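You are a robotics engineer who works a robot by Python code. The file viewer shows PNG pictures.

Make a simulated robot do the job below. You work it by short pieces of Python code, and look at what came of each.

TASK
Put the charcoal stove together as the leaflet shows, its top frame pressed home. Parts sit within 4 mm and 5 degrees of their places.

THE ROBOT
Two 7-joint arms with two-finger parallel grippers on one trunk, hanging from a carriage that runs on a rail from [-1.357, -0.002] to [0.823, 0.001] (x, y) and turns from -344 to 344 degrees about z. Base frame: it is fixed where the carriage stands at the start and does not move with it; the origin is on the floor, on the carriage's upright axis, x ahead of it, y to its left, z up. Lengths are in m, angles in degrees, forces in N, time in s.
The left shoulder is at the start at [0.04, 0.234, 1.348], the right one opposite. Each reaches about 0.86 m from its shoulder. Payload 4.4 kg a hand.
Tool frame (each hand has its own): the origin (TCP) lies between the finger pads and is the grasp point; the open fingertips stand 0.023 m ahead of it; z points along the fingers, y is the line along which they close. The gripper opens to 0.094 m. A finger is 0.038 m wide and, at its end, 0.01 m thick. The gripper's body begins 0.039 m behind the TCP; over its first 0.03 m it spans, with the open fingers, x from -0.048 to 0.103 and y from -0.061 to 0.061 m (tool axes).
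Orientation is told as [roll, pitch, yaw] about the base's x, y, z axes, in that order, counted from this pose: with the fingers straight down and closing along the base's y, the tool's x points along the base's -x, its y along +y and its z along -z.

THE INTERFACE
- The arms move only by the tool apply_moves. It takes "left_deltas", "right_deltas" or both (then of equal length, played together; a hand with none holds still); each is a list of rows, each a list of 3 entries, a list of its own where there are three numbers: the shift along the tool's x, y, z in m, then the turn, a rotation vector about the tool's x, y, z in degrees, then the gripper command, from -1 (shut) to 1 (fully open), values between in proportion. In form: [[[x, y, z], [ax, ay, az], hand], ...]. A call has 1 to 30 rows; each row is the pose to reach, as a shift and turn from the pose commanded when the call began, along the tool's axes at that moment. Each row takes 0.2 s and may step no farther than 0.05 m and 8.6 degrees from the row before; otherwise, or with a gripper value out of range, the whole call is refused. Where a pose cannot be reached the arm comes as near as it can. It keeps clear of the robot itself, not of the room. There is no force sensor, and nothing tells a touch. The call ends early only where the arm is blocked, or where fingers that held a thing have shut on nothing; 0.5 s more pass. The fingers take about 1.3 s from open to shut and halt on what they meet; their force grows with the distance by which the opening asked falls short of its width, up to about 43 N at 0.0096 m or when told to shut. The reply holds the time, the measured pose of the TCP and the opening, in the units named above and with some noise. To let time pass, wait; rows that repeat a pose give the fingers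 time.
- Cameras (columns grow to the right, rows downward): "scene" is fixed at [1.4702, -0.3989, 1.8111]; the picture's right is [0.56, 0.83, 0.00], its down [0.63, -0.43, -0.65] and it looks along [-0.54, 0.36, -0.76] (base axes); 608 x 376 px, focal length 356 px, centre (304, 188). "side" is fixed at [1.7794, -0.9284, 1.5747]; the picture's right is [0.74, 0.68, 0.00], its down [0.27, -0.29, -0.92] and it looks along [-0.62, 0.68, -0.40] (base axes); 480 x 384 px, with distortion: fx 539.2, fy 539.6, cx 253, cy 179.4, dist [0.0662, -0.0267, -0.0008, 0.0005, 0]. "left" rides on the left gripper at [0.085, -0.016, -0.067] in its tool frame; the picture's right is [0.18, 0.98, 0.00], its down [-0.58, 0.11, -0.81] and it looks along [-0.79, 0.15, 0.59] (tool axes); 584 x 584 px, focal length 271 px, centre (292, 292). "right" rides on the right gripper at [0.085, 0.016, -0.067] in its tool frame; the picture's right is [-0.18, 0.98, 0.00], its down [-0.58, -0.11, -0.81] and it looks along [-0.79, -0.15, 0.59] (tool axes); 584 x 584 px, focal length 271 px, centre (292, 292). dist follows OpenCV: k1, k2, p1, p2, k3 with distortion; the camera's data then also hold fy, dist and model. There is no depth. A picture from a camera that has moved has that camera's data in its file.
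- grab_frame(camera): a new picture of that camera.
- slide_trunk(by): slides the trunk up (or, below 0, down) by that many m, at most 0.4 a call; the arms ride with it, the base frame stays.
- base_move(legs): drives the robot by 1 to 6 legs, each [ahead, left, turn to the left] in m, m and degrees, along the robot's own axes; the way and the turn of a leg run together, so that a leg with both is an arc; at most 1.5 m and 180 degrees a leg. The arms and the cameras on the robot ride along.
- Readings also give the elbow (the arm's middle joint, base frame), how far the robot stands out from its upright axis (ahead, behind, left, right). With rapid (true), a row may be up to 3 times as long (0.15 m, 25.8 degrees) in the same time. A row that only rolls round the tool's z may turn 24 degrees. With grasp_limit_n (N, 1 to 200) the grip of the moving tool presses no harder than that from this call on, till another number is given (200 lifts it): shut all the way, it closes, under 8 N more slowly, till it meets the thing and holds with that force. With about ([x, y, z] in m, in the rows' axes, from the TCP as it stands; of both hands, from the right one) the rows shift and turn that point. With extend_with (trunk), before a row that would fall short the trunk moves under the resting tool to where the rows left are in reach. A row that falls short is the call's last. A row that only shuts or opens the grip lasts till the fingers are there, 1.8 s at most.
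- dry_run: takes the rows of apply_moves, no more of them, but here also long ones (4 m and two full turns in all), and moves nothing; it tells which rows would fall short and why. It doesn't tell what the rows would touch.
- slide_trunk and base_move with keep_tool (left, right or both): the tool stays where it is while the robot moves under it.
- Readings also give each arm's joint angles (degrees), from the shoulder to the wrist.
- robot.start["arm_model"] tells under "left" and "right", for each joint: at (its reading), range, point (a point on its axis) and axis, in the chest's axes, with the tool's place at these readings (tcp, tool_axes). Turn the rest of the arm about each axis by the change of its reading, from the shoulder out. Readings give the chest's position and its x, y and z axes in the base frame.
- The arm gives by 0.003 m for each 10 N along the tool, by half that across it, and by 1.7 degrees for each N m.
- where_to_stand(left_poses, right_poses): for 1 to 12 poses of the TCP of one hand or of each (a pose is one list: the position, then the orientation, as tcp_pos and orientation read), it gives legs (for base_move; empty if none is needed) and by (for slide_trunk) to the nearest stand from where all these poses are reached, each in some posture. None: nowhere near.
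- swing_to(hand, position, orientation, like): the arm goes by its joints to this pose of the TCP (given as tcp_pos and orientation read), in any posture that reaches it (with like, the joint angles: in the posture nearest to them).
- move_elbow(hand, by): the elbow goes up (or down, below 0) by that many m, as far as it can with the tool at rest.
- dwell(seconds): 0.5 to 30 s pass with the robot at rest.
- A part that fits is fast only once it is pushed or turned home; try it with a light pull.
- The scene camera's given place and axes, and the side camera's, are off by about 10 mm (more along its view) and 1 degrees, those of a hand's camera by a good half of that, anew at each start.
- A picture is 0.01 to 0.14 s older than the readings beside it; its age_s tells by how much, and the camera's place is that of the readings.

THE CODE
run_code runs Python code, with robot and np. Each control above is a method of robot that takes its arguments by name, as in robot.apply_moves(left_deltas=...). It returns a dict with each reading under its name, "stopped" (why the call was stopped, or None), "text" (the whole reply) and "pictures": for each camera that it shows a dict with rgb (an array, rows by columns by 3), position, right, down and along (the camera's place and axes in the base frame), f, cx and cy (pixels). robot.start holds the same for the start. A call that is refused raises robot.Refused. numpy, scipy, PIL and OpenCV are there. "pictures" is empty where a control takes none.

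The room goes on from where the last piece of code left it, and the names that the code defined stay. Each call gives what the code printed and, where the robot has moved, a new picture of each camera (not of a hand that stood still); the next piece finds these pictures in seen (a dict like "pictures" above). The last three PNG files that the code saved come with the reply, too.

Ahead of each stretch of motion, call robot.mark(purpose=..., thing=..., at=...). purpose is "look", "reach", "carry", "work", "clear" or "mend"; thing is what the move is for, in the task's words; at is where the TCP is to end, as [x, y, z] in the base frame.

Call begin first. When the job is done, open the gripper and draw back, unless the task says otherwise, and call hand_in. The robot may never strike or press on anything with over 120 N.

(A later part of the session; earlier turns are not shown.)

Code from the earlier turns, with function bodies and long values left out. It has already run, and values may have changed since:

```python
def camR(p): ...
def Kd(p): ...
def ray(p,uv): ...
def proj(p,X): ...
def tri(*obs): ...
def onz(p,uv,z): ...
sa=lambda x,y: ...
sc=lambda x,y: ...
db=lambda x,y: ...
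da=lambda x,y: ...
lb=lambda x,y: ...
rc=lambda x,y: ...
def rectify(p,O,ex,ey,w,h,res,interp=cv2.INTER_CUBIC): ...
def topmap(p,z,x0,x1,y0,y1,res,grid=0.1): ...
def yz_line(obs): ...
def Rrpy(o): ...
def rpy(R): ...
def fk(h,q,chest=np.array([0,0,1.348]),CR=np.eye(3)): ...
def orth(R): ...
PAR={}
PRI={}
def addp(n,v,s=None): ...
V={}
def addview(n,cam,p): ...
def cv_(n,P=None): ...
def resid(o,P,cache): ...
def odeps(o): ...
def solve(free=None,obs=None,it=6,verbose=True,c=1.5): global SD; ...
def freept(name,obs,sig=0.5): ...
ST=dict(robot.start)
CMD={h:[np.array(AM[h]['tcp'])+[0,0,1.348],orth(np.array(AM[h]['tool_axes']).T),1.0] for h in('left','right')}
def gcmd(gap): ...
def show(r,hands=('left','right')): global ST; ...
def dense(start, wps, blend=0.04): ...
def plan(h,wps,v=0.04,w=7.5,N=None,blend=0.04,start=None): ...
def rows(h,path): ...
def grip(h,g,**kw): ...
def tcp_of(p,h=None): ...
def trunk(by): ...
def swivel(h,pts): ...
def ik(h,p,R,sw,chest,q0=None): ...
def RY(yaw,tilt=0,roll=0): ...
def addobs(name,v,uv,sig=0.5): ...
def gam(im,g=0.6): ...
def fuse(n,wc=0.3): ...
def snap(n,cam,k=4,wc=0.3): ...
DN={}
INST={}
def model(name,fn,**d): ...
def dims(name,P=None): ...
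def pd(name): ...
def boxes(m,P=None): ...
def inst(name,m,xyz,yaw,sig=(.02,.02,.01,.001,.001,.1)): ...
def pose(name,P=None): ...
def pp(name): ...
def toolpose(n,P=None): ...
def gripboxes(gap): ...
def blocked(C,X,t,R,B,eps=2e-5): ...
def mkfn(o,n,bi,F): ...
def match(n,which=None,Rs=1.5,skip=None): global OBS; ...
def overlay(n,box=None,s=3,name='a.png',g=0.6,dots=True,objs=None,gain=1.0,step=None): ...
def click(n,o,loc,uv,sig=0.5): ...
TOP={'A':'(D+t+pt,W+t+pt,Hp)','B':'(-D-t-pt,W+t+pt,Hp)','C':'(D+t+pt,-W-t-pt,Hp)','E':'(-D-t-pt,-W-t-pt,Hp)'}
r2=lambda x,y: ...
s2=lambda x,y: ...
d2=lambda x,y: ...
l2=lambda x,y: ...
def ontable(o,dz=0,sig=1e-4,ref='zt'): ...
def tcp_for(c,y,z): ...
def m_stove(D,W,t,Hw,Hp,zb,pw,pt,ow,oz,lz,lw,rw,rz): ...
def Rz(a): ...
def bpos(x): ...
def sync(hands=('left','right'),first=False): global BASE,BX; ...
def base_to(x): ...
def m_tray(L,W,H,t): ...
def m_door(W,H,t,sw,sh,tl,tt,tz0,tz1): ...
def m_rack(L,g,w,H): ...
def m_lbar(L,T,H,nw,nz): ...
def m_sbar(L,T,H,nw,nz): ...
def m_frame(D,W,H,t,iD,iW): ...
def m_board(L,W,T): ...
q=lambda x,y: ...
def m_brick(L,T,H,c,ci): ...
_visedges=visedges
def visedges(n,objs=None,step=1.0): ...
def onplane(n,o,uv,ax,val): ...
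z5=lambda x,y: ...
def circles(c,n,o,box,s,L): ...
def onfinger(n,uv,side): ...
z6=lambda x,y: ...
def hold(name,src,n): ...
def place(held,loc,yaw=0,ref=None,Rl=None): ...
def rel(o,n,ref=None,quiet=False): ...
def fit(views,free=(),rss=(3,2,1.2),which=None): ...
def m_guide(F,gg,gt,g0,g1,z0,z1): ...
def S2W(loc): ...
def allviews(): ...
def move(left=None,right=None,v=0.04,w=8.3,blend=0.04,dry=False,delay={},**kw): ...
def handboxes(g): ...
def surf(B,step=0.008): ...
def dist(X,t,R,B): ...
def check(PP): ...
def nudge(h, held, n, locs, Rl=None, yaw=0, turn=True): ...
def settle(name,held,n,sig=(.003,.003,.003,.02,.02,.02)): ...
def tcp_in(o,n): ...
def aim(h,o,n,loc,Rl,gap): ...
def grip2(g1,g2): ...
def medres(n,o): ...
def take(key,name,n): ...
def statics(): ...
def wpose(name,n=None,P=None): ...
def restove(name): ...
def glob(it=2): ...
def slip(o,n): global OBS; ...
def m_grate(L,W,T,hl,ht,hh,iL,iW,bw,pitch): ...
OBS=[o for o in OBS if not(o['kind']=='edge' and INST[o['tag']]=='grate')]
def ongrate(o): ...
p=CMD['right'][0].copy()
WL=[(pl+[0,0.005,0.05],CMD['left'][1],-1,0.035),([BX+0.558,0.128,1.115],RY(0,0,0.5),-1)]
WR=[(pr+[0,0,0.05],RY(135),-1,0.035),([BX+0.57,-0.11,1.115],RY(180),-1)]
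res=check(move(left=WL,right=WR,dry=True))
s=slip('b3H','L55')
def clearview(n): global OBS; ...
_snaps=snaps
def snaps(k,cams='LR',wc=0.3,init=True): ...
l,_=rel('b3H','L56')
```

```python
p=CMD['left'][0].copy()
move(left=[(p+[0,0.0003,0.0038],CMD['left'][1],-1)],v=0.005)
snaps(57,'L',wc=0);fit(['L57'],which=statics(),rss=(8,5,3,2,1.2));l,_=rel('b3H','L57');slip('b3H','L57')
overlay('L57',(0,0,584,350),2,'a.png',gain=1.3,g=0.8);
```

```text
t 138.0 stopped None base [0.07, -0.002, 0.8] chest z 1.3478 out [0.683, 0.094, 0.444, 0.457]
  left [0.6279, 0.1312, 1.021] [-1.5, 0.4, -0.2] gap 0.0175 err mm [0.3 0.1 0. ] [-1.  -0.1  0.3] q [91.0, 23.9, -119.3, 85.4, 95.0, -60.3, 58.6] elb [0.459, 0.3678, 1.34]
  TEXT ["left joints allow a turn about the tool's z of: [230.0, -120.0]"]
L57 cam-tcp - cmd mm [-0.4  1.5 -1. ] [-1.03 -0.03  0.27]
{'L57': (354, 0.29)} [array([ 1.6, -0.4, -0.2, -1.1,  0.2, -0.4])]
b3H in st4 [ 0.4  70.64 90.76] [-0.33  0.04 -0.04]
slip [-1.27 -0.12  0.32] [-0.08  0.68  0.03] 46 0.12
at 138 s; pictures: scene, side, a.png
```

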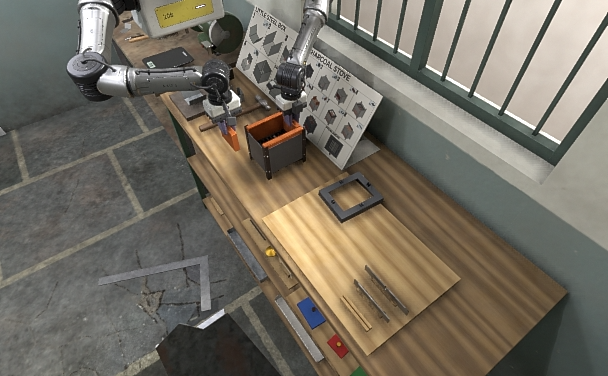

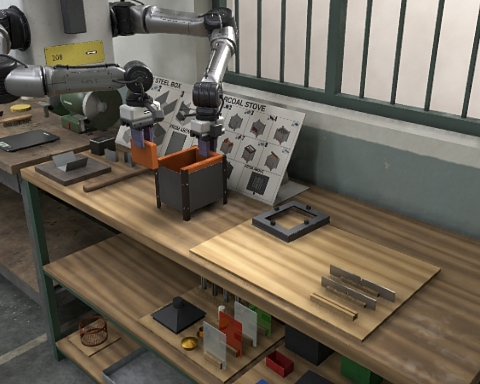

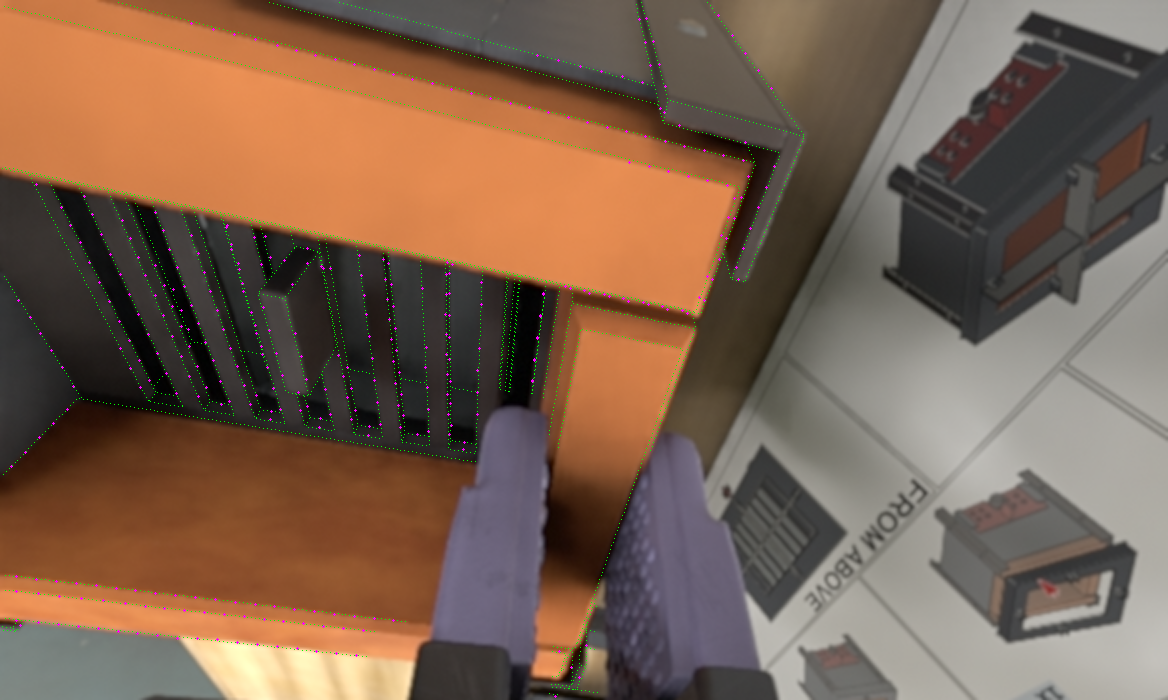

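```python
robot.mark(purpose='clear',thing='short brick',at=[0.62,0.21,1.07])
grip('left',gcmd(0.03));settle('b3s','b3H','L57',(.001,.001,.002,.004,.004,.01))
p=CMD['left'][0].copy()
WL=[(p+[0,0,0.04],CMD['left'][1],gcmd(0.035),0.02),([0.645,0.19,1.07],RY(-4.5,0,0.8),gcmd(0.045))]
move(left=WL)
robot.mark(purpose='carry',thing='second short brick',at=[0.628,-0.011,1.019])
WR=nudge('right','b4H','R55',[(0.3,-72,180,15),(0.3,-68.3,163)])
res=check(move(right=WR,dry=True,v=0.03));assert min(d for d,i in res.values())>0.003
move(right=WR,v=0.03)
snaps(58);fit(['L58','R58'],['b4H','b3s'],rss=(5,3,2,1.2));rel('b4H','R58');rel('b3s','R58')
overlay('R58',(0,0,584,350),2.3,'b.png',gain=1.1,g=0.8);
```

```text
t 138.8 stopped None base [0.07, -0.002, 0.8] chest z 1.348 out [0.683, 0.094, 0.444, 0.456]
  left [0.6277, 0.1315, 1.021] [-1.5, 0.4, -0.1] gap 0.0304 err mm [0.1 0.4 0. ] [-1.  -0.1  0.4] q [91.0, 23.9, -119.3, 85.4, 94.9, -60.3, 58.7] elb [0.459, 0.3678, 1.34]
  TEXT ["left joints allow a turn about the tool's z of: [230.0, -120.0]"]
t 140.4 stopped None base [0.07, -0.0019, 0.8] chest z 1.348 out [0.683, 0.094, 0.485, 0.456]
  left [0.6448, 0.1908, 1.0695] [-0.1, 0.0, -4.5] gap 0.0433 err mm [-0.2  0.8 -0.5] [-0.9  0.1  0. ] q [95.7, 30.7, -118.3, 86.6, 97.0, -65.0, 47.8] elb [0.4411, 0.4075, 1.3642]
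  TEXT ["left joints allow a turn about the tool's z of: [220.0, -130.0]"]
7 rows; dry: every row is in reach
near: {'b4H/st4': (8.2, 6), 'b4H/b1s': (4.5, 6), 'b4H/b2s': (7.2, 6)} of 7
t 143.0 stopped None base [0.07, -0.002, 0.8] chest z 1.348 out [0.676, 0.094, 0.485, 0.369]
  right [0.6312, -0.0096, 1.0932] [1.0, 0.3, 179.8] gap 0.0172 err mm [ 1.1 -1.6  0.5] [-0.2 -0.1 -0.3] q [77.2, 14.8, -86.0, 81.4, 77.1, -89.5, -112.8] elb [0.4737, -0.2972, 1.2711]
  TEXT ["right joints allow a turn about the tool's z of: [300.0, -60.0]"]
L58 cam-tcp - cmd mm [-1.9  1.5 -0.8] [-0.83  0.11  0.05]
R58 cam-tcp - cmd mm [-1.1 -1.  -0.2] [-0.15 -0.08 -0.32]
{'L58': (377, 0.22), 'R58': (456, 0.24)} [array([ 1. , -0.7,  0.2, -2. , -0.1,  0.1]), array([-0.7, -0.1,  1.9, -1.3, -1.1, -1.8])]
b4H in st4 [  1.72 -68.76 162.55] [ 0.06  0.03 -0.1 ]
b3s in st4 [ 0.51 69.99 90.2 ] [-0.35  0.04 -0.08]
at 143 s; pictures: scene, right, left, side, b.png
```

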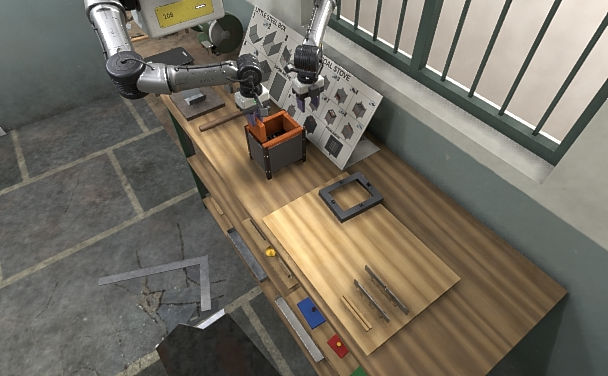

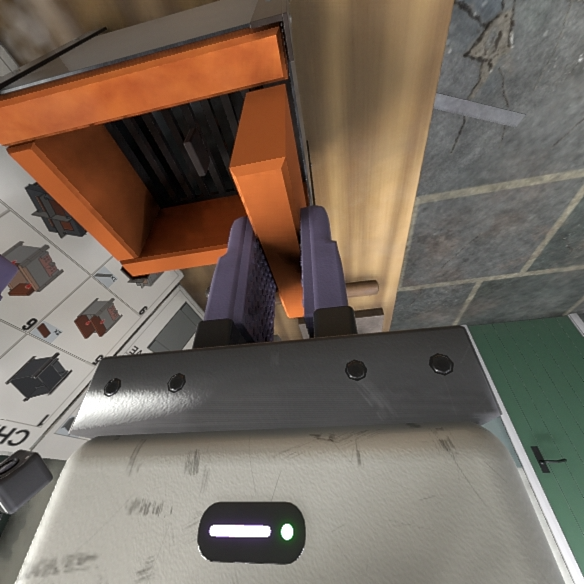

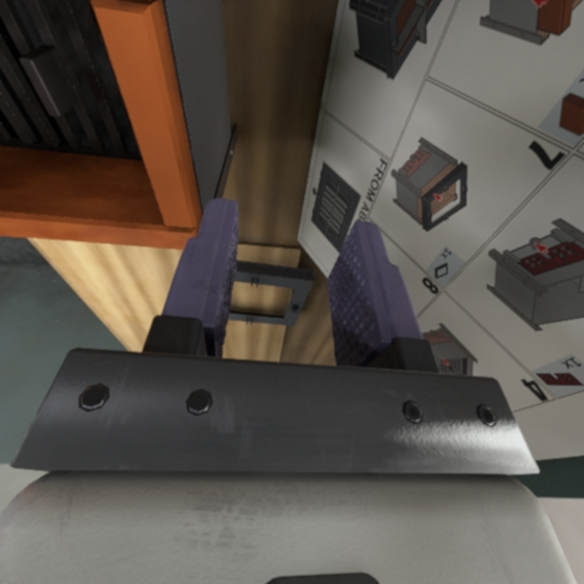

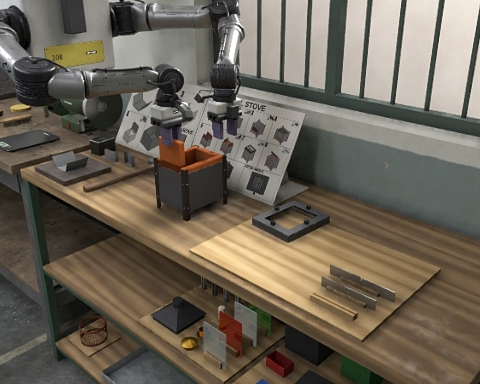

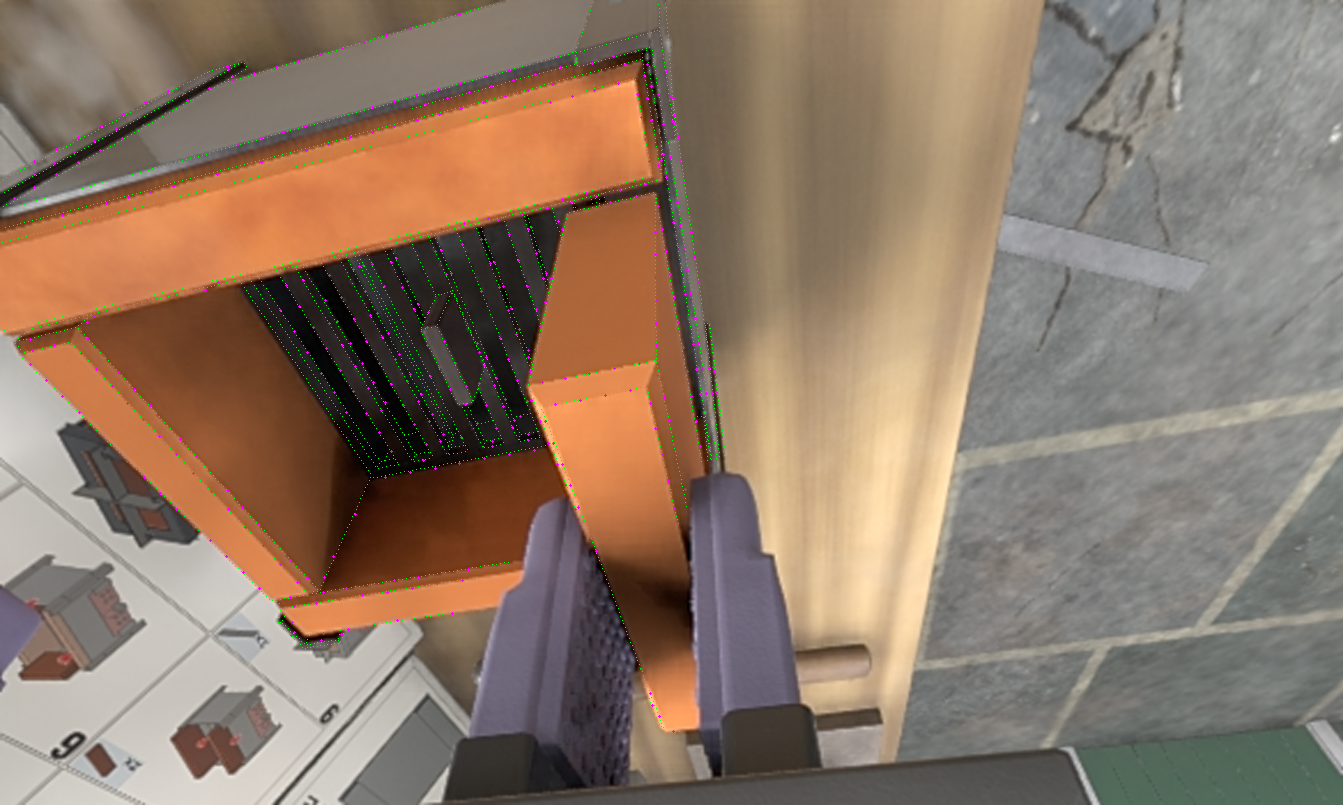

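```python
move(right=nudge('right','b4H','R58',[(0.4,-68.4,158),(0.4,-68.4,139)],turn=False),v=0.009)
snaps(59,'R',wc=0);fit(['R59'],which=statics(),rss=(6,3,2,1.2));l,_=rel('b4H','R59');s=slip('b4H','R59')
assert l[2]<0.1412 and s[0]<1.5 and s[1]<0.8
move(right=nudge('right','b4H','R59',[(0.0,-69.8,100),(0.0,-70.2,90.2)],turn=False),v=0.013)
snaps(60,'R',wc=0);fit(['R60'],which=statics(),rss=(8,5,3,2,1.2));l,_=rel('b4H','R60');s=slip('b4H','R60')
overlay('R60',(0,0,584,350),2,'a.png',gain=1.1,g=0.8);
```

```text
t 144.6 stopped None base [0.07, -0.002, 0.8] chest z 1.3483 out [0.675, 0.094, 0.485, 0.365]
  right [0.6283, -0.0088, 1.069] [1.0, 0.3, 179.9] gap 0.0172 err mm [-0.4 -1.1 -0.2] [-0.2 -0.1 -0.2] q [76.1, 14.5, -88.2, 80.5, 76.4, -86.8, -113.0] elb [0.4724, -0.2902, 1.2591]
  TEXT ["right joints allow a turn about the tool's z of: [300.0, -60.0]"]
R59 cam-tcp - cmd mm [-1.  -1.2  1.1] [-0.03 -0.09 -0.27]
{'R59': (384, 0.22)} [array([-1.5,  0.2,  1.2, -0.7, -1.1, -2.2])]
b4H in st4 [  0.3  -68.1  139.55] [ 0.14 -0.01 -0.  ]
slip [-1.1   0.35  0.5 ] [-0.2  -0.54 -0.01] 50 0.09
t 146.2 stopped None base [0.07, -0.002, 0.8] chest z 1.3483 out [0.675, 0.094, 0.485, 0.36]
  right [0.6282, -0.0084, 1.0199] [1.0, 0.3, 179.9] gap 0.0172 err mm [-0.2  1.4  0.1] [-0.2 -0.1 -0.2] q [72.2, 13.7, -89.8, 77.1, 73.2, -83.0, -114.6] elb [0.466, -0.2871, 1.2356]
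  TEXT ["right joints allow a turn about the tool's z of: [330.0, -60.0]"]
R60 cam-tcp - cmd mm [-1.7 -0.   0.6] [-0.03 -0.18 -0.1 ]
{'R60': (300, 0.21)} [array([-0.2,  0.3,  0.7, -1.9, -1.5, -0.4])]
b4H in st4 [  0.34 -69.95  90.95] [ 0.07  0.   -0.02]
slip [-0.58  1.62  2.12] [-0.94  0.33  0.33] 40 0.09
at 146 s; pictures: scene, right, side, a.png
```

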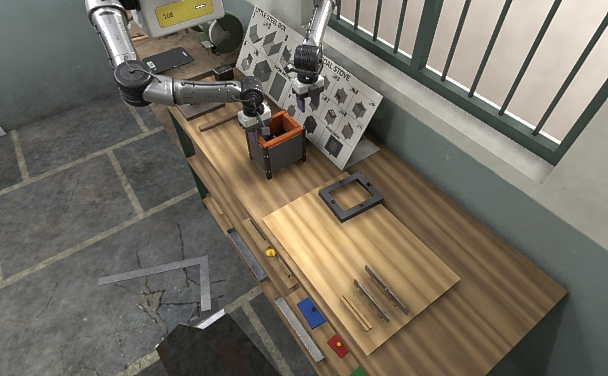

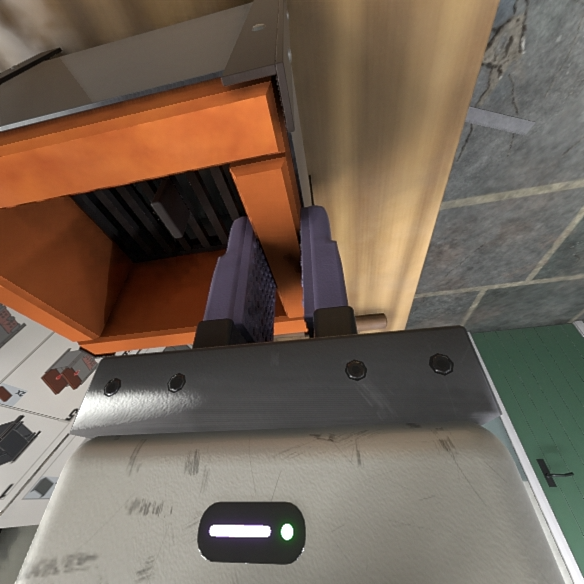

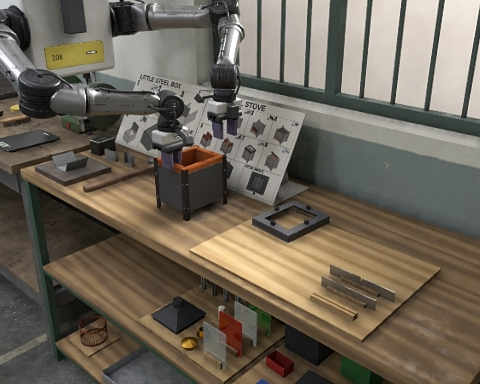

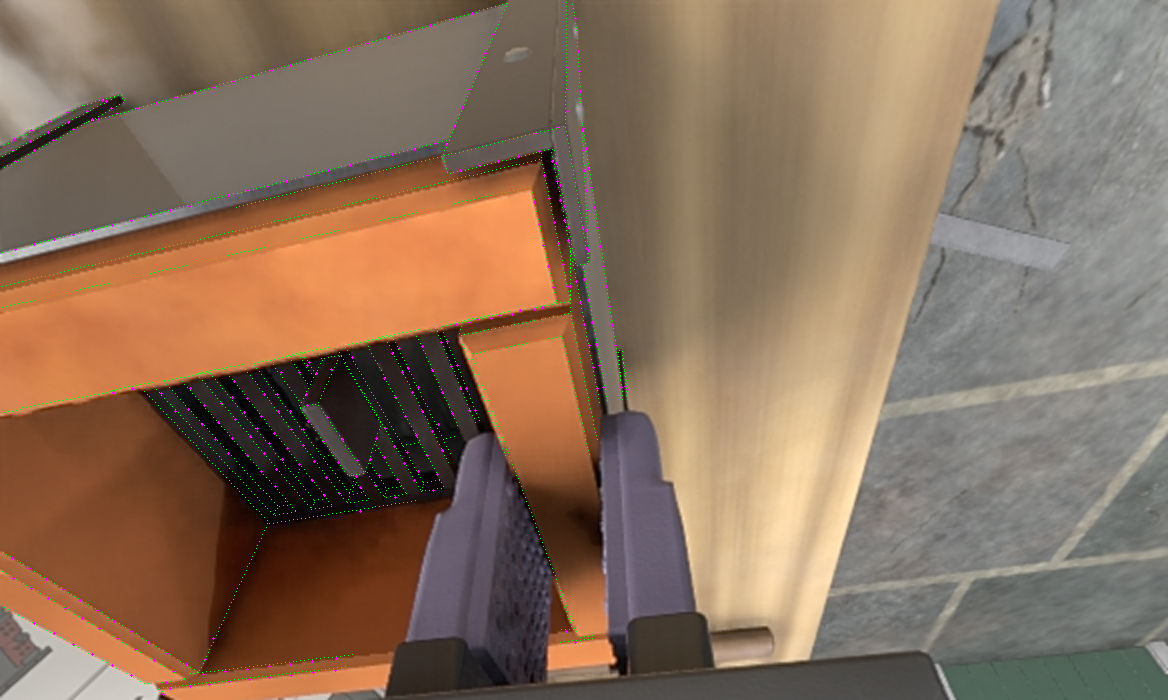

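```python
robot.mark(purpose='clear',thing='second short brick',at=[0.645,0.01,1.07])
grip('right',gcmd(0.03));settle('b4s','b4H','R60',(.001,.001,.002,.004,.004,.01))
p=CMD['right'][0].copy()
move(right=[(p+[0,0,0.035],CMD['right'][1],gcmd(0.035),0.015),([0.645,0.015,1.07],RY(175.5),gcmd(0.045))])
snaps(61,'R');fit(['R61'],['b4s','b3s'],rss=(5,3,2,1.2))
for o in('b1s','b2s','b3s','b4s','grate1'): rel(o,'R61')
overlay('L50',(370,100,584,350),5,'a.png',gain=1.2,g=0.7,objs=[]);overlay('R45',(0,140,200,290),7,'b.png',gain=1.5,g=0.8,objs=[]);overlay('R42',(445,275,584,375),9,'c.png',gain=1.5,g=0.8,objs=[]);
```

```text
t 147.0 stopped None base [0.07, -0.002, 0.8] chest z 1.3483 out [0.675, 0.094, 0.485, 0.36]
  right [0.6282, -0.0082, 1.02] [1.0, 0.3, 179.9] gap 0.0304 err mm [-0.2  1.6  0.2] [-0.2 -0.1 -0.2] q [72.1, 13.7, -89.8, 77.2, 73.2, -83.0, -114.6] elb [0.466, -0.2871, 1.2356]
  TEXT ["right joints allow a turn about the tool's z of: [330.0, -60.0]"]
t 148.4 stopped None base [0.07, -0.0019, 0.8] chest z 1.3483 out [0.69, 0.094, 0.485, 0.339]
  right [0.6444, 0.0158, 1.0711] [0.2, 0.4, 175.3] gap 0.0451 err mm [-0.6  0.8  1.1] [-0.2 -0.4 -0.2] q [75.7, 10.1, -86.6, 73.7, 75.8, -87.0, -111.1] elb [0.4747, -0.2639, 1.2576]
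  TEXT ["right joints allow a turn about the tool's z of: [300.0, -60.0]"]
R61 cam-tcp - cmd mm [-1.9  0.4  0.4] [-0.27 -0.33 -0.09]
{'R61': (411, 0.2)} [array([ 0.2, -0.3,  1.1, -0.6, -0.3, -2.3])]
b1s in st4 [56.03 -0.53 89.6 ] [-0.06  0.11 89.81]
b2s in st4 [-55.32   1.62  89.28] [ 0.28 -0.11 90.05]
b3s in st4 [ 0.6  69.82 90.17] [-0.47 -0.03 -0.04]
b4s in st4 [  0.71 -70.08  90.6 ] [0.06 0.08 0.02]
grate1 in st4 [ 0.73 -0.34 84.12] [-0.06 -0.04 90.18]
at 148 s; pictures: scene, right, side, a.png, b.png, c.png
```

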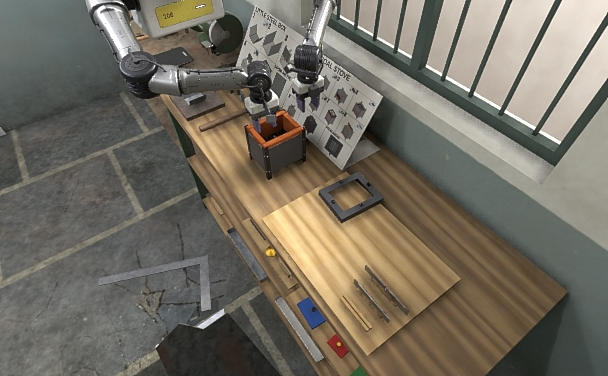

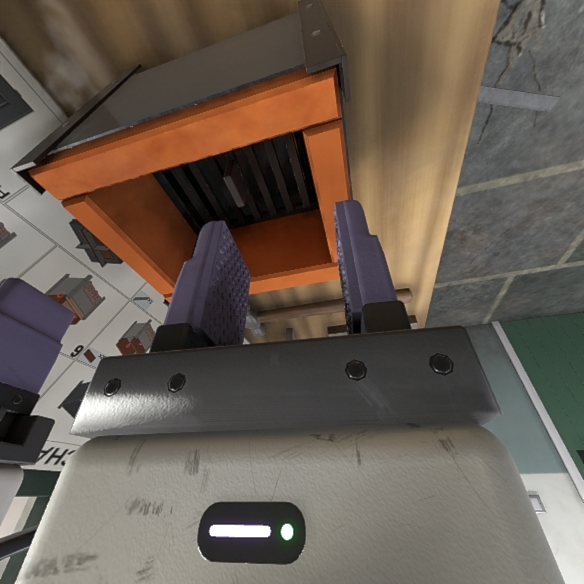

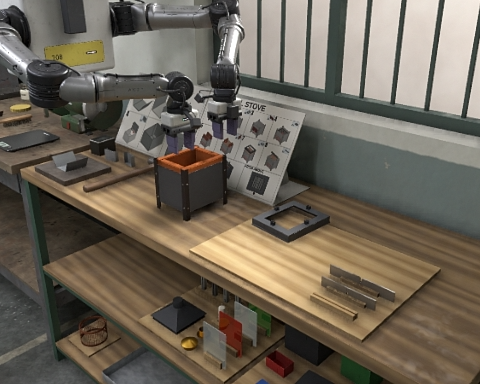

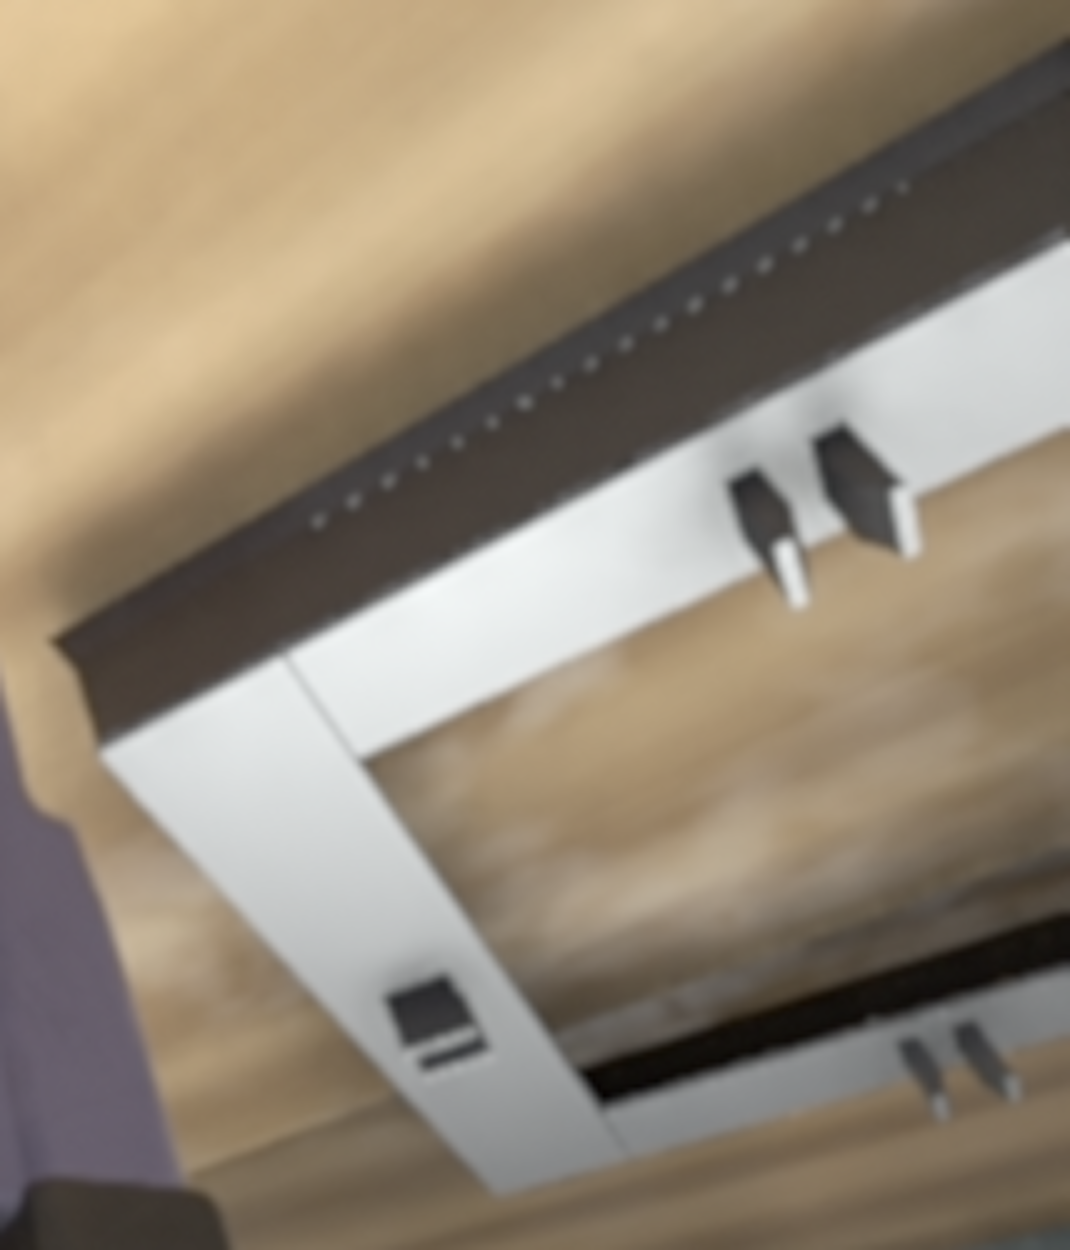

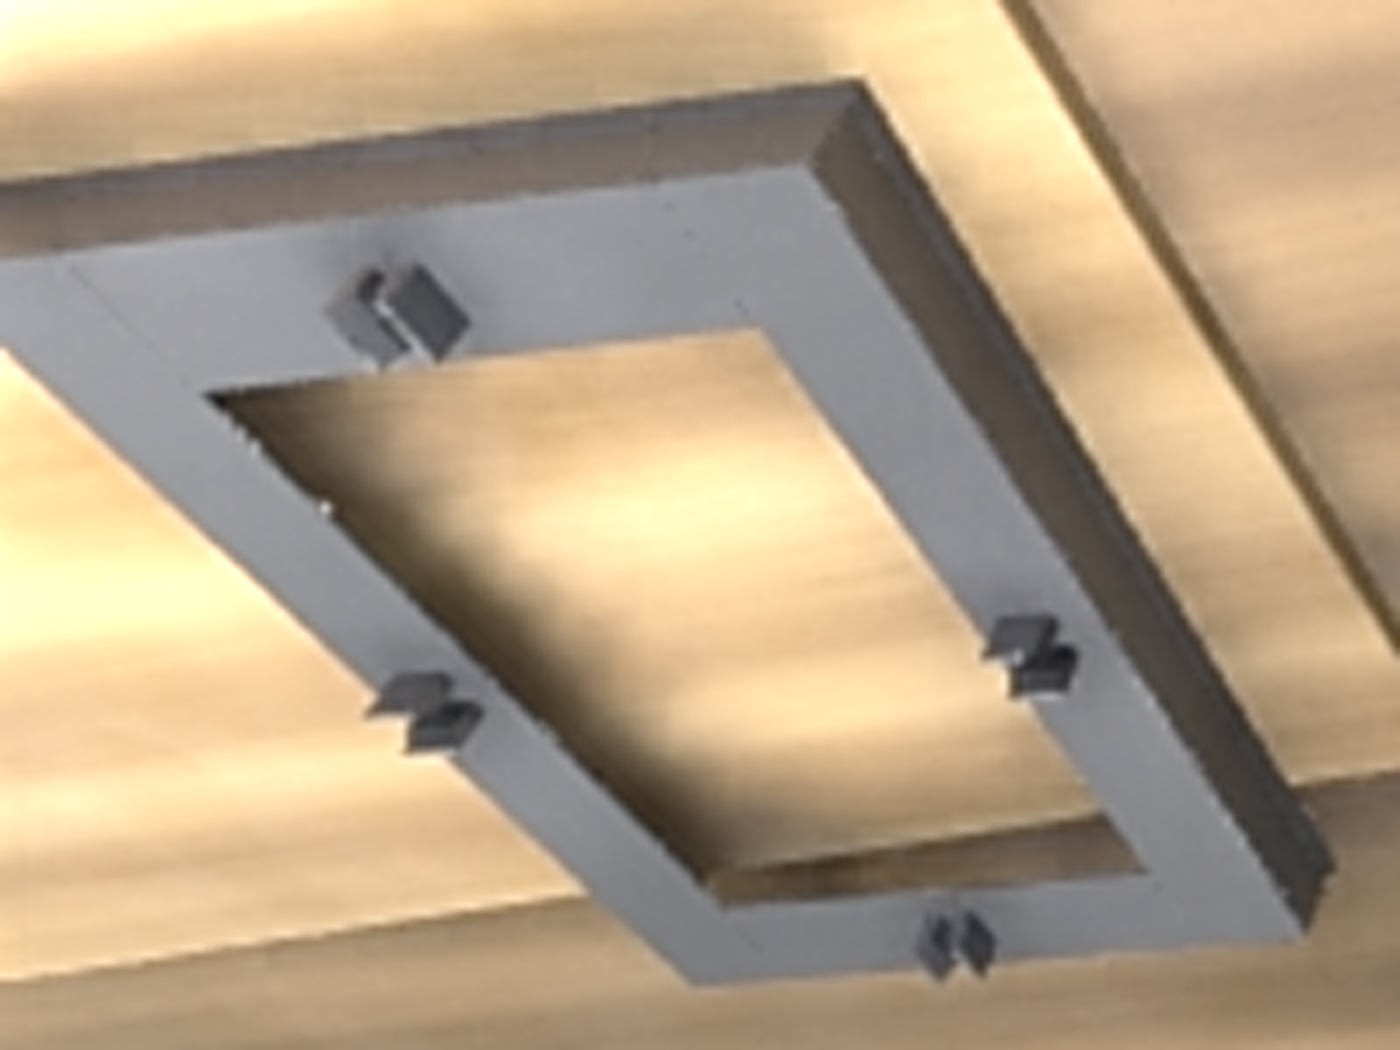

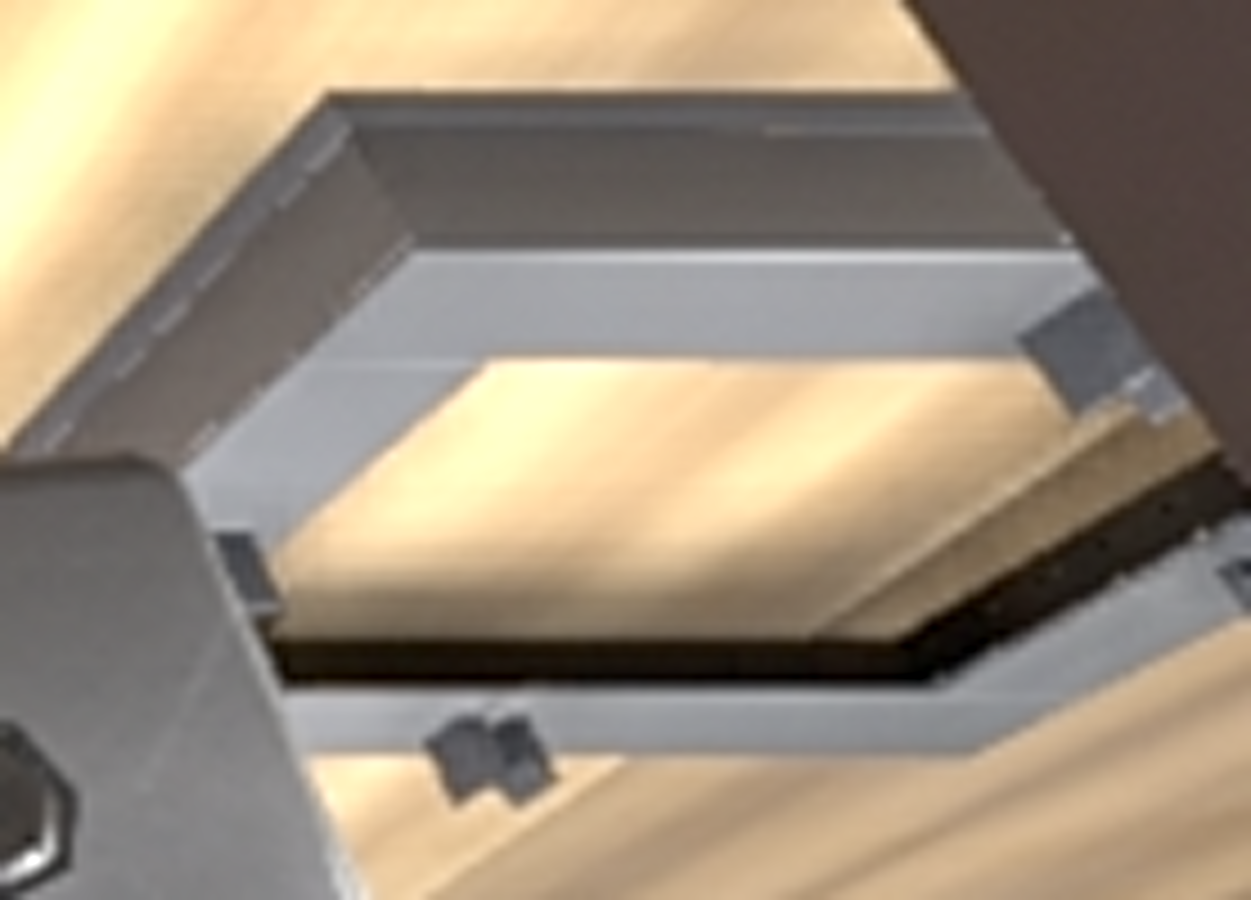

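```python
f=dims('frame')
print([onplane('R45','frame0',(x/7,140+y/7),2,f['H']) for x,y in((372,267),(420,263),(1052,615),(1008,620))],[onplane('L50','frame0',(370+x/5,100+y/5),2,f['H']) for x,y in((725,483),(757,467),(810,438),(843,422),(385,998),(445,973))])
def m_frame(D,W,H,tp,iD,iW,fz,fo,cx,cy,cl,cg,ct,ch):
    B=[];t=0.0015
    for s in(1,-1): B+=[[s*iD,s*(D-t),-W+t,W-t,H-tp,H],[-iD,iD,s*iW,s*(W-t),H-tp,H],[s*(D-t),s*D,-W,W,fz,H],[-D+t,D-t,s*(W-t),s*W,fz,H]]
    for s in(1,-1): B+=[[s*(D-t),s*(D+fo),-W-fo,W+fo,0,.0001],[-D+t,D-t,s*(W-t),s*(W+fo),0,.0001]]
    for s in(1,-1): B+=[[s*(D-t),s*(D-.0001),-W+.0001,W-.0001,0,fz],[-D+t,D-t,s*(W-t),s*(W-.0001),0,fz]]
    for s in(1,-1):
        for u in(1,-1): B+=[[s*(cx-cl),s*(cx+cl),u*cg,u*(cg+ct),H,H+ch],[u*cg,u*(cg+ct),s*(cy-cl),s*(cy+cl),H,H+ch]]
    return B
fv=sorted({o['view'] for o in OBS if o['kind']=='edge' and o['tag']=='frame0'})
OBS=[o for o in OBS if not(o['kind']=='edge' and o['tag']=='frame0')]
model('frame',m_frame,D=(70.5,1),W=(85.4,1),H=(20.8,1.5),tp=(8,2),iD=(46.5,1),iW=(61.5,1),fz=(5,2),fo=(2,1),cx=(58.5,2),cy=(73.5,2),cl=(4,1),cg=(2.2,1),ct=(2.2,.7),ch=(10,2))
def _keep(e):
    m=INST[e['o']];bi,ax,s1,s2=e['key']
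    if m.endswith('brick'): return not(bi==1 and(ax==2 or s2==0))
    if m=='frame' and 8<=bi<16:
        if bi>=12 or ax==2 or s2==0: return False
        s=1 if bi<10 else 0
        return (ax==0 or s1==s) if bi%2==0 else (ax==0 and s1==s)
    return True
def visedges(n,objs=None,step=1.0): return [e for e in _visedges(n,objs,step) if _keep(e)]
for rs in(2.5,2,1.2):
    for n in fv: match(n,['frame0'],Rs=rs if n[0] in'LR' else 1.2)
    solve(free=['d_frame','frame0'],it=3,verbose=False)
glob(3);pd('frame');pp('frame0');pd('stove');pp('st4');pd('sbrick')
for o in('b1s','b2s','b3s','b4s','grate1'): rel(o,'R61')
overlay('L50',(370,100,584,350),4,'a.png',gain=1.2,g=0.7,step=.7);overlay('R45',(0,140,200,290),6,'b.png',gain=1.5,g=0.8,step=.5);
```

```text
[array([  3.5, -77.7,  21.5]), array([ -4.1, -77.5,  21.5]), array([-62. ,  -3.9,  21.5]), array([-53.7,  -3.8,  21.5])] [array([  5. , -76.8,  21.5]), array([  2.2, -76.8,  21.5]), array([ -2.3, -77.1,  21.5]), array([ -5. , -77. ,  21.5]), array([62.8, -3.5, 21.5]), array([53.7, -4.2, 21.5])]
frame {'D': ((70.5), (0.0)), 'W': ((85.4), (0.0)), 'H': ((20.8), (0.1)), 'tp': ((11.6), (0.1)), 'iD': ((46.8), (0.0)), 'iW': ((61.7), (0.0)), 'fz': ((4.0), (0.1)), 'fo': ((1.9), (0.0)), 'cx': ((57.8), (0.1)), 'cy': ((73.0), (0.0)), 'cl': ((5.1), (0.0)), 'cg': ((2.5), (0.0)), 'ct': ((2.4), (0.0)), 'ch': ((11.4), (0.1))}
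frame0 [0.9379 0.1585 0.8585] [ 0.04 -0.01 -4.65] sd [0.09 0.08 0.12] [0.02 0.02 0.02]
stove {'D': ((64.9), (0.0)), 'W': ((79.8), (0.0)), 't': ((1.5), (0.0)), 'Hw': ((144.4), (0.1)), 'Hp': ((159.6), (0.1)), 'zb': ((25.7), (0.0)), 'pw': ((15.1), (0.0)), 'pt': ((1.8), (0.0)), 'ow': ((47.1), (0.1)), 'oz': ((59.8), (0.0)), 'lz': ((83.5), (0.1)), 'lw': ((11.7), (0.0)), 'rw': ((47.1), (0.0)), 'rz': ((33.5), (0.1))}
st4 [0.6286 0.059  0.8498] [-0.05  0.01 -0.15] sd [0.08 0.07 0.09] [0.01 0.01 0.01]
sbrick {'L': ((45.0), (0.0)), 'T': ((18.0), (0.0)), 'H': ((69.0), (0.0)), 'c': ((3.1), (0.0)), 'ci': ((1.7), (0.0))}
b1s in st4 [55.67 -0.46 90.13] [-0.03  0.05 89.93]
b2s in st4 [-55.55   1.25  90.07] [ 0.49 -0.13 90.07]
b3s in st4 [ 0.43 69.92 90.4 ] [-0.41 -0.07  0.04]
b4s in st4 [  0.6  -70.05  90.84] [0.12 0.17 0.01]
grate1 in st4 [ 0.46 -0.5  84.35] [-0.03  0.05 90.13]
at 148 s; pictures: a.png, b.png
```

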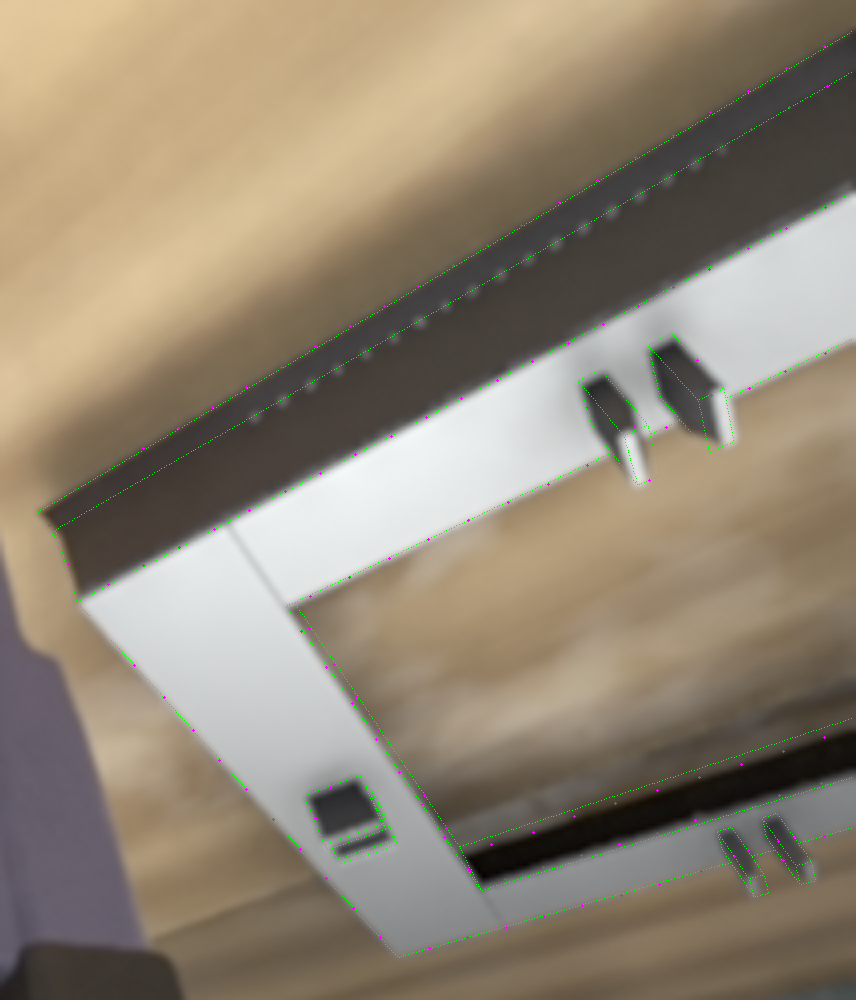

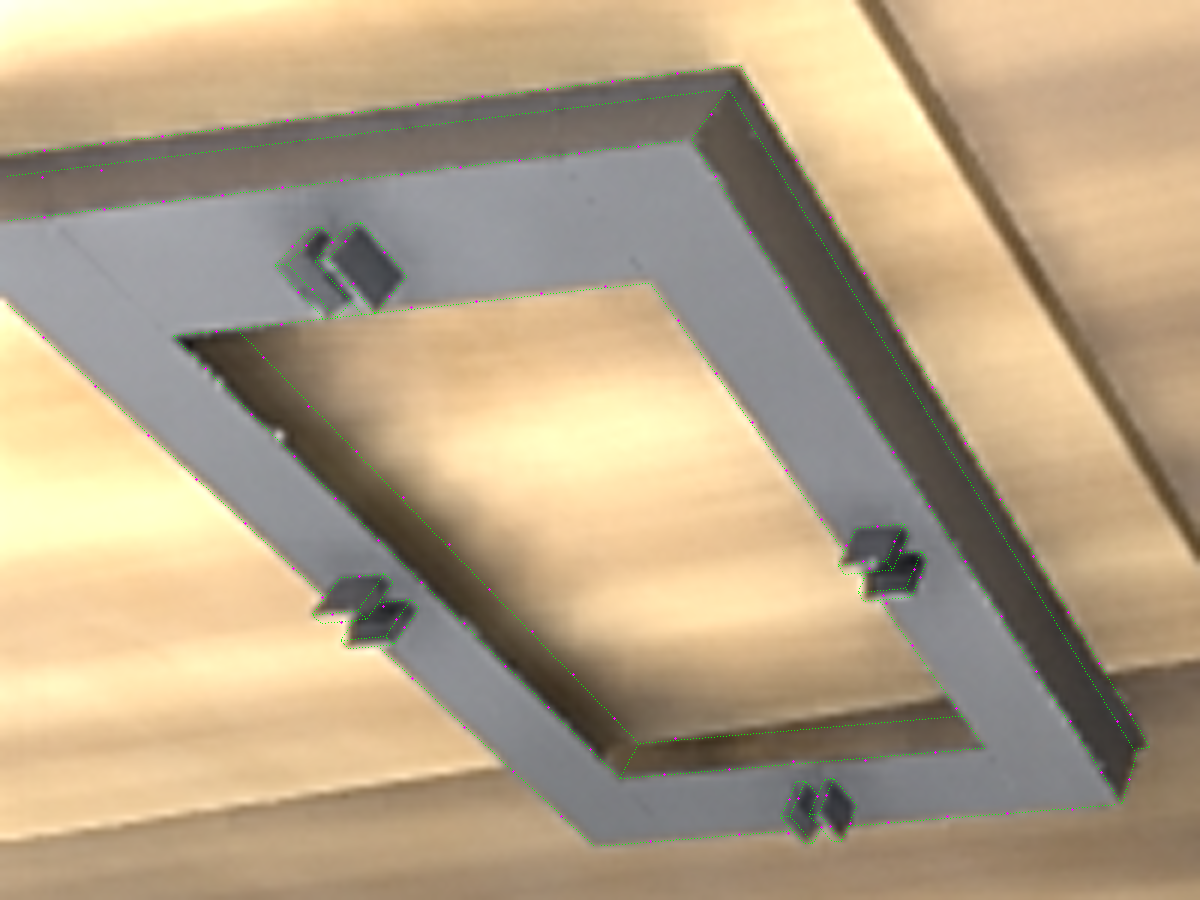

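```python
i=DN['frame'].index('tp');PAR['d_frame'][i]=PRI['d_frame'][0][i]=0.002;PRI['d_frame'][1][i]=0.0003
for rs in(1.5,1.2):
    for n in fv: match(n,['frame0'],Rs=rs if n[0] in'LR' else 1.2)
    solve(free=['d_frame','frame0'],it=3,verbose=False)
pd('frame')
tf,Rf=pose('frame0');Hf=dims('frame')['H']
robot.mark(purpose='reach',thing='top frame',at=(tf+Rf@[0,0.077,Hf+0.015]).tolist())
base_to(0.37)
snaps(62);fit(['L62','R62'],rss=(4,2,1.2))
a=aim('left','frame0','L62',(0,77,Hf*1000+38),RY(0,0,-10),0.045);b=aim('right','frame0','R62',(0,-77,Hf*1000+38),RY(180,0,-10),0.045)
res=check(move(left=[a],right=[b],dry=True,v=0.035));assert min(d for d,i in res.values())>0.005
move(left=[a],right=[b],v=0.035)
snaps(63);fit(['L63','R63'],rss=(8,5,3,1.2));fit(['L62','R62','L63','R63'],['d_frame','frame0'],rss=(1.5,1.2));pd('frame');tcp_in('frame0','L63');tcp_in('frame0','R63')
overlay('L63',(0,0,584,350),2,'a.png',gain=1.3,g=0.7);overlay('R63',(0,0,584,350),2,'b.png',gain=1.3,g=0.7);
```

```text
frame {'D': ((70.5), (0.0)), 'W': ((85.4), (0.0)), 'H': ((20.7), (0.1)), 'tp': ((2.9), (0.1)), 'iD': ((46.8), (0.0)), 'iW': ((61.8), (0.0)), 'fz': ((4.0), (0.1)), 'fo': ((1.9), (0.0)), 'cx': ((57.9), (0.1)), 'cy': ((73.0), (0.0)), 'cl': ((5.1), (0.0)), 'cg': ((2.5), (0.0)), 'ct': ((2.5), (0.0)), 'ch': ((11.6), (0.1))}
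base [0.3689 0.9453]
t 150.7 stopped None base [0.3683, 0.0025, 0.9] chest z 1.3484 out [0.69, 0.094, 0.485, 0.34]
  left [0.9437, 0.1923, 1.07] [-0.1, 0.0, -4.4] gap 0.0433 err mm [-0.3  0.6  0. ] [-0.9  0.1 -0. ] q [95.6, 30.7, -118.4, 86.6, 97.0, -64.9, 47.9] elb [0.7359, 0.4092, 1.3664]
  right [0.9457, 0.017, 1.0696] [0.2, 0.4, 175.4] gap 0.0451 err mm [ 1.3  0.3 -0.4] [-0.2 -0.4 -0.2] q [75.7, 10.2, -86.6, 73.7, 75.8, -86.9, -111.2] elb [0.7739, -0.2617, 1.2573]
L62 cam-tcp - cmd mm [-1.7  1.5 -0.3] [-0.87  0.09 -0.01]
R62 cam-tcp - cmd mm [-0.8 -0.2  1.2] [-0.27 -0.38 -0.14]
{'L62': (192, 0.19), 'R62': (245, 0.13)} [array([ 0.2,  0.2,  0.5, -1.1, -0.2, -0.6]), array([ 0.8,  0.5, -0.3, -0.6,  1.8, -0. ])]
8 rows; dry: every row is in reach
near: {'left/leaflets': (13.3, 7), 'left/frame0': (15.8, 7), 'right/frame0': (12.8, 7), 'right/bench': (29.1, 7)} of 8
t 153.5 stopped None base [0.3688, 0.0026, 0.9] chest z 1.3473 out [0.677, 0.094, 0.492, 0.292]
  left [0.9424, 0.2333, 0.9164] [-9.9, 0.0, -4.5] gap 0.0433 err mm [-1.  -2.3 -1. ] [-0.9 -0.   0. ] q [77.1, 32.1, -116.1, 71.8, 99.3, -49.9, 31.1] elb [0.7234, 0.4152, 1.2589]
  right [0.9325, 0.0843, 0.9157] [-10.0, 0.2, 175.5] gap 0.0451 err mm [ 1.   0.4 -0.7] [-0.4 -0.5 -0.1] q [61.4, -0.1, -87.7, 54.8, 69.6, -66.7, -118.7] elb [0.7411, -0.1978, 1.1684]
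  TEXT ["left joints allow a turn about the tool's z of: [200.0, -150.0]", "right joints allow a turn about the tool's z of: [310.0, -50.0]"]
L63 cam-tcp - cmd mm [-1.6 -1.9 -2.2] [-0.66 -0.13  0.09]
R63 cam-tcp - cmd mm [-2.2  0.5  0.2] [-0.45 -0.43 -0.18]
{'L63': (135, 0.2), 'R63': (253, 0.21)} [array([-0.3, -0.3,  0.2,  1. ,  1.7, -1.3]), array([ 0.6,  0.3, -0.3,  0.3,  0.4, -1.2])]
{'L62': (191, 0.17), 'R62': (248, 0.1), 'L63': (136, 0.18), 'R63': (262, 0.17)} [array([ 0.3,  0.3,  0.4, -1. , -0.1, -0.6]), array([ 0.8,  0.5, -0.3, -0.5,  1.6,  0. ]), array([-0.1, -0.4,  0.2, -0. ,  0.4, -1.2]), array([ 0.6,  0.4, -0.3,  0.2,  0.5, -1.1])]
frame {'D': ((70.4), (0.0)), 'W': ((85.4), (0.0)), 'H': ((20.8), (0.0)), 'tp': ((3.0), (0.1)), 'iD': ((46.9), (0.0)), 'iW': ((61.9), (0.0)), 'fz': ((4.0), (0.1)), 'fo': ((1.9), (0.0)), 'cx': ((58.0), (0.0)), 'cy': ((73.0), (0.0)), 'cl': ((5.0), (0.0)), 'cg': ((2.4), (0.0)), 'ct': ((2.5), (0.0)), 'ch': ((11.5), (0.0))}
tcp in frame0 [-1.17 74.23 57.38] [-9.86 -0.05  0.14]
tcp in frame0 [ -0.13 -76.9   58.18] [  -9.96    0.21 -179.94]
at 154 s; pictures: scene, right, left, side, a.png, b.png
```

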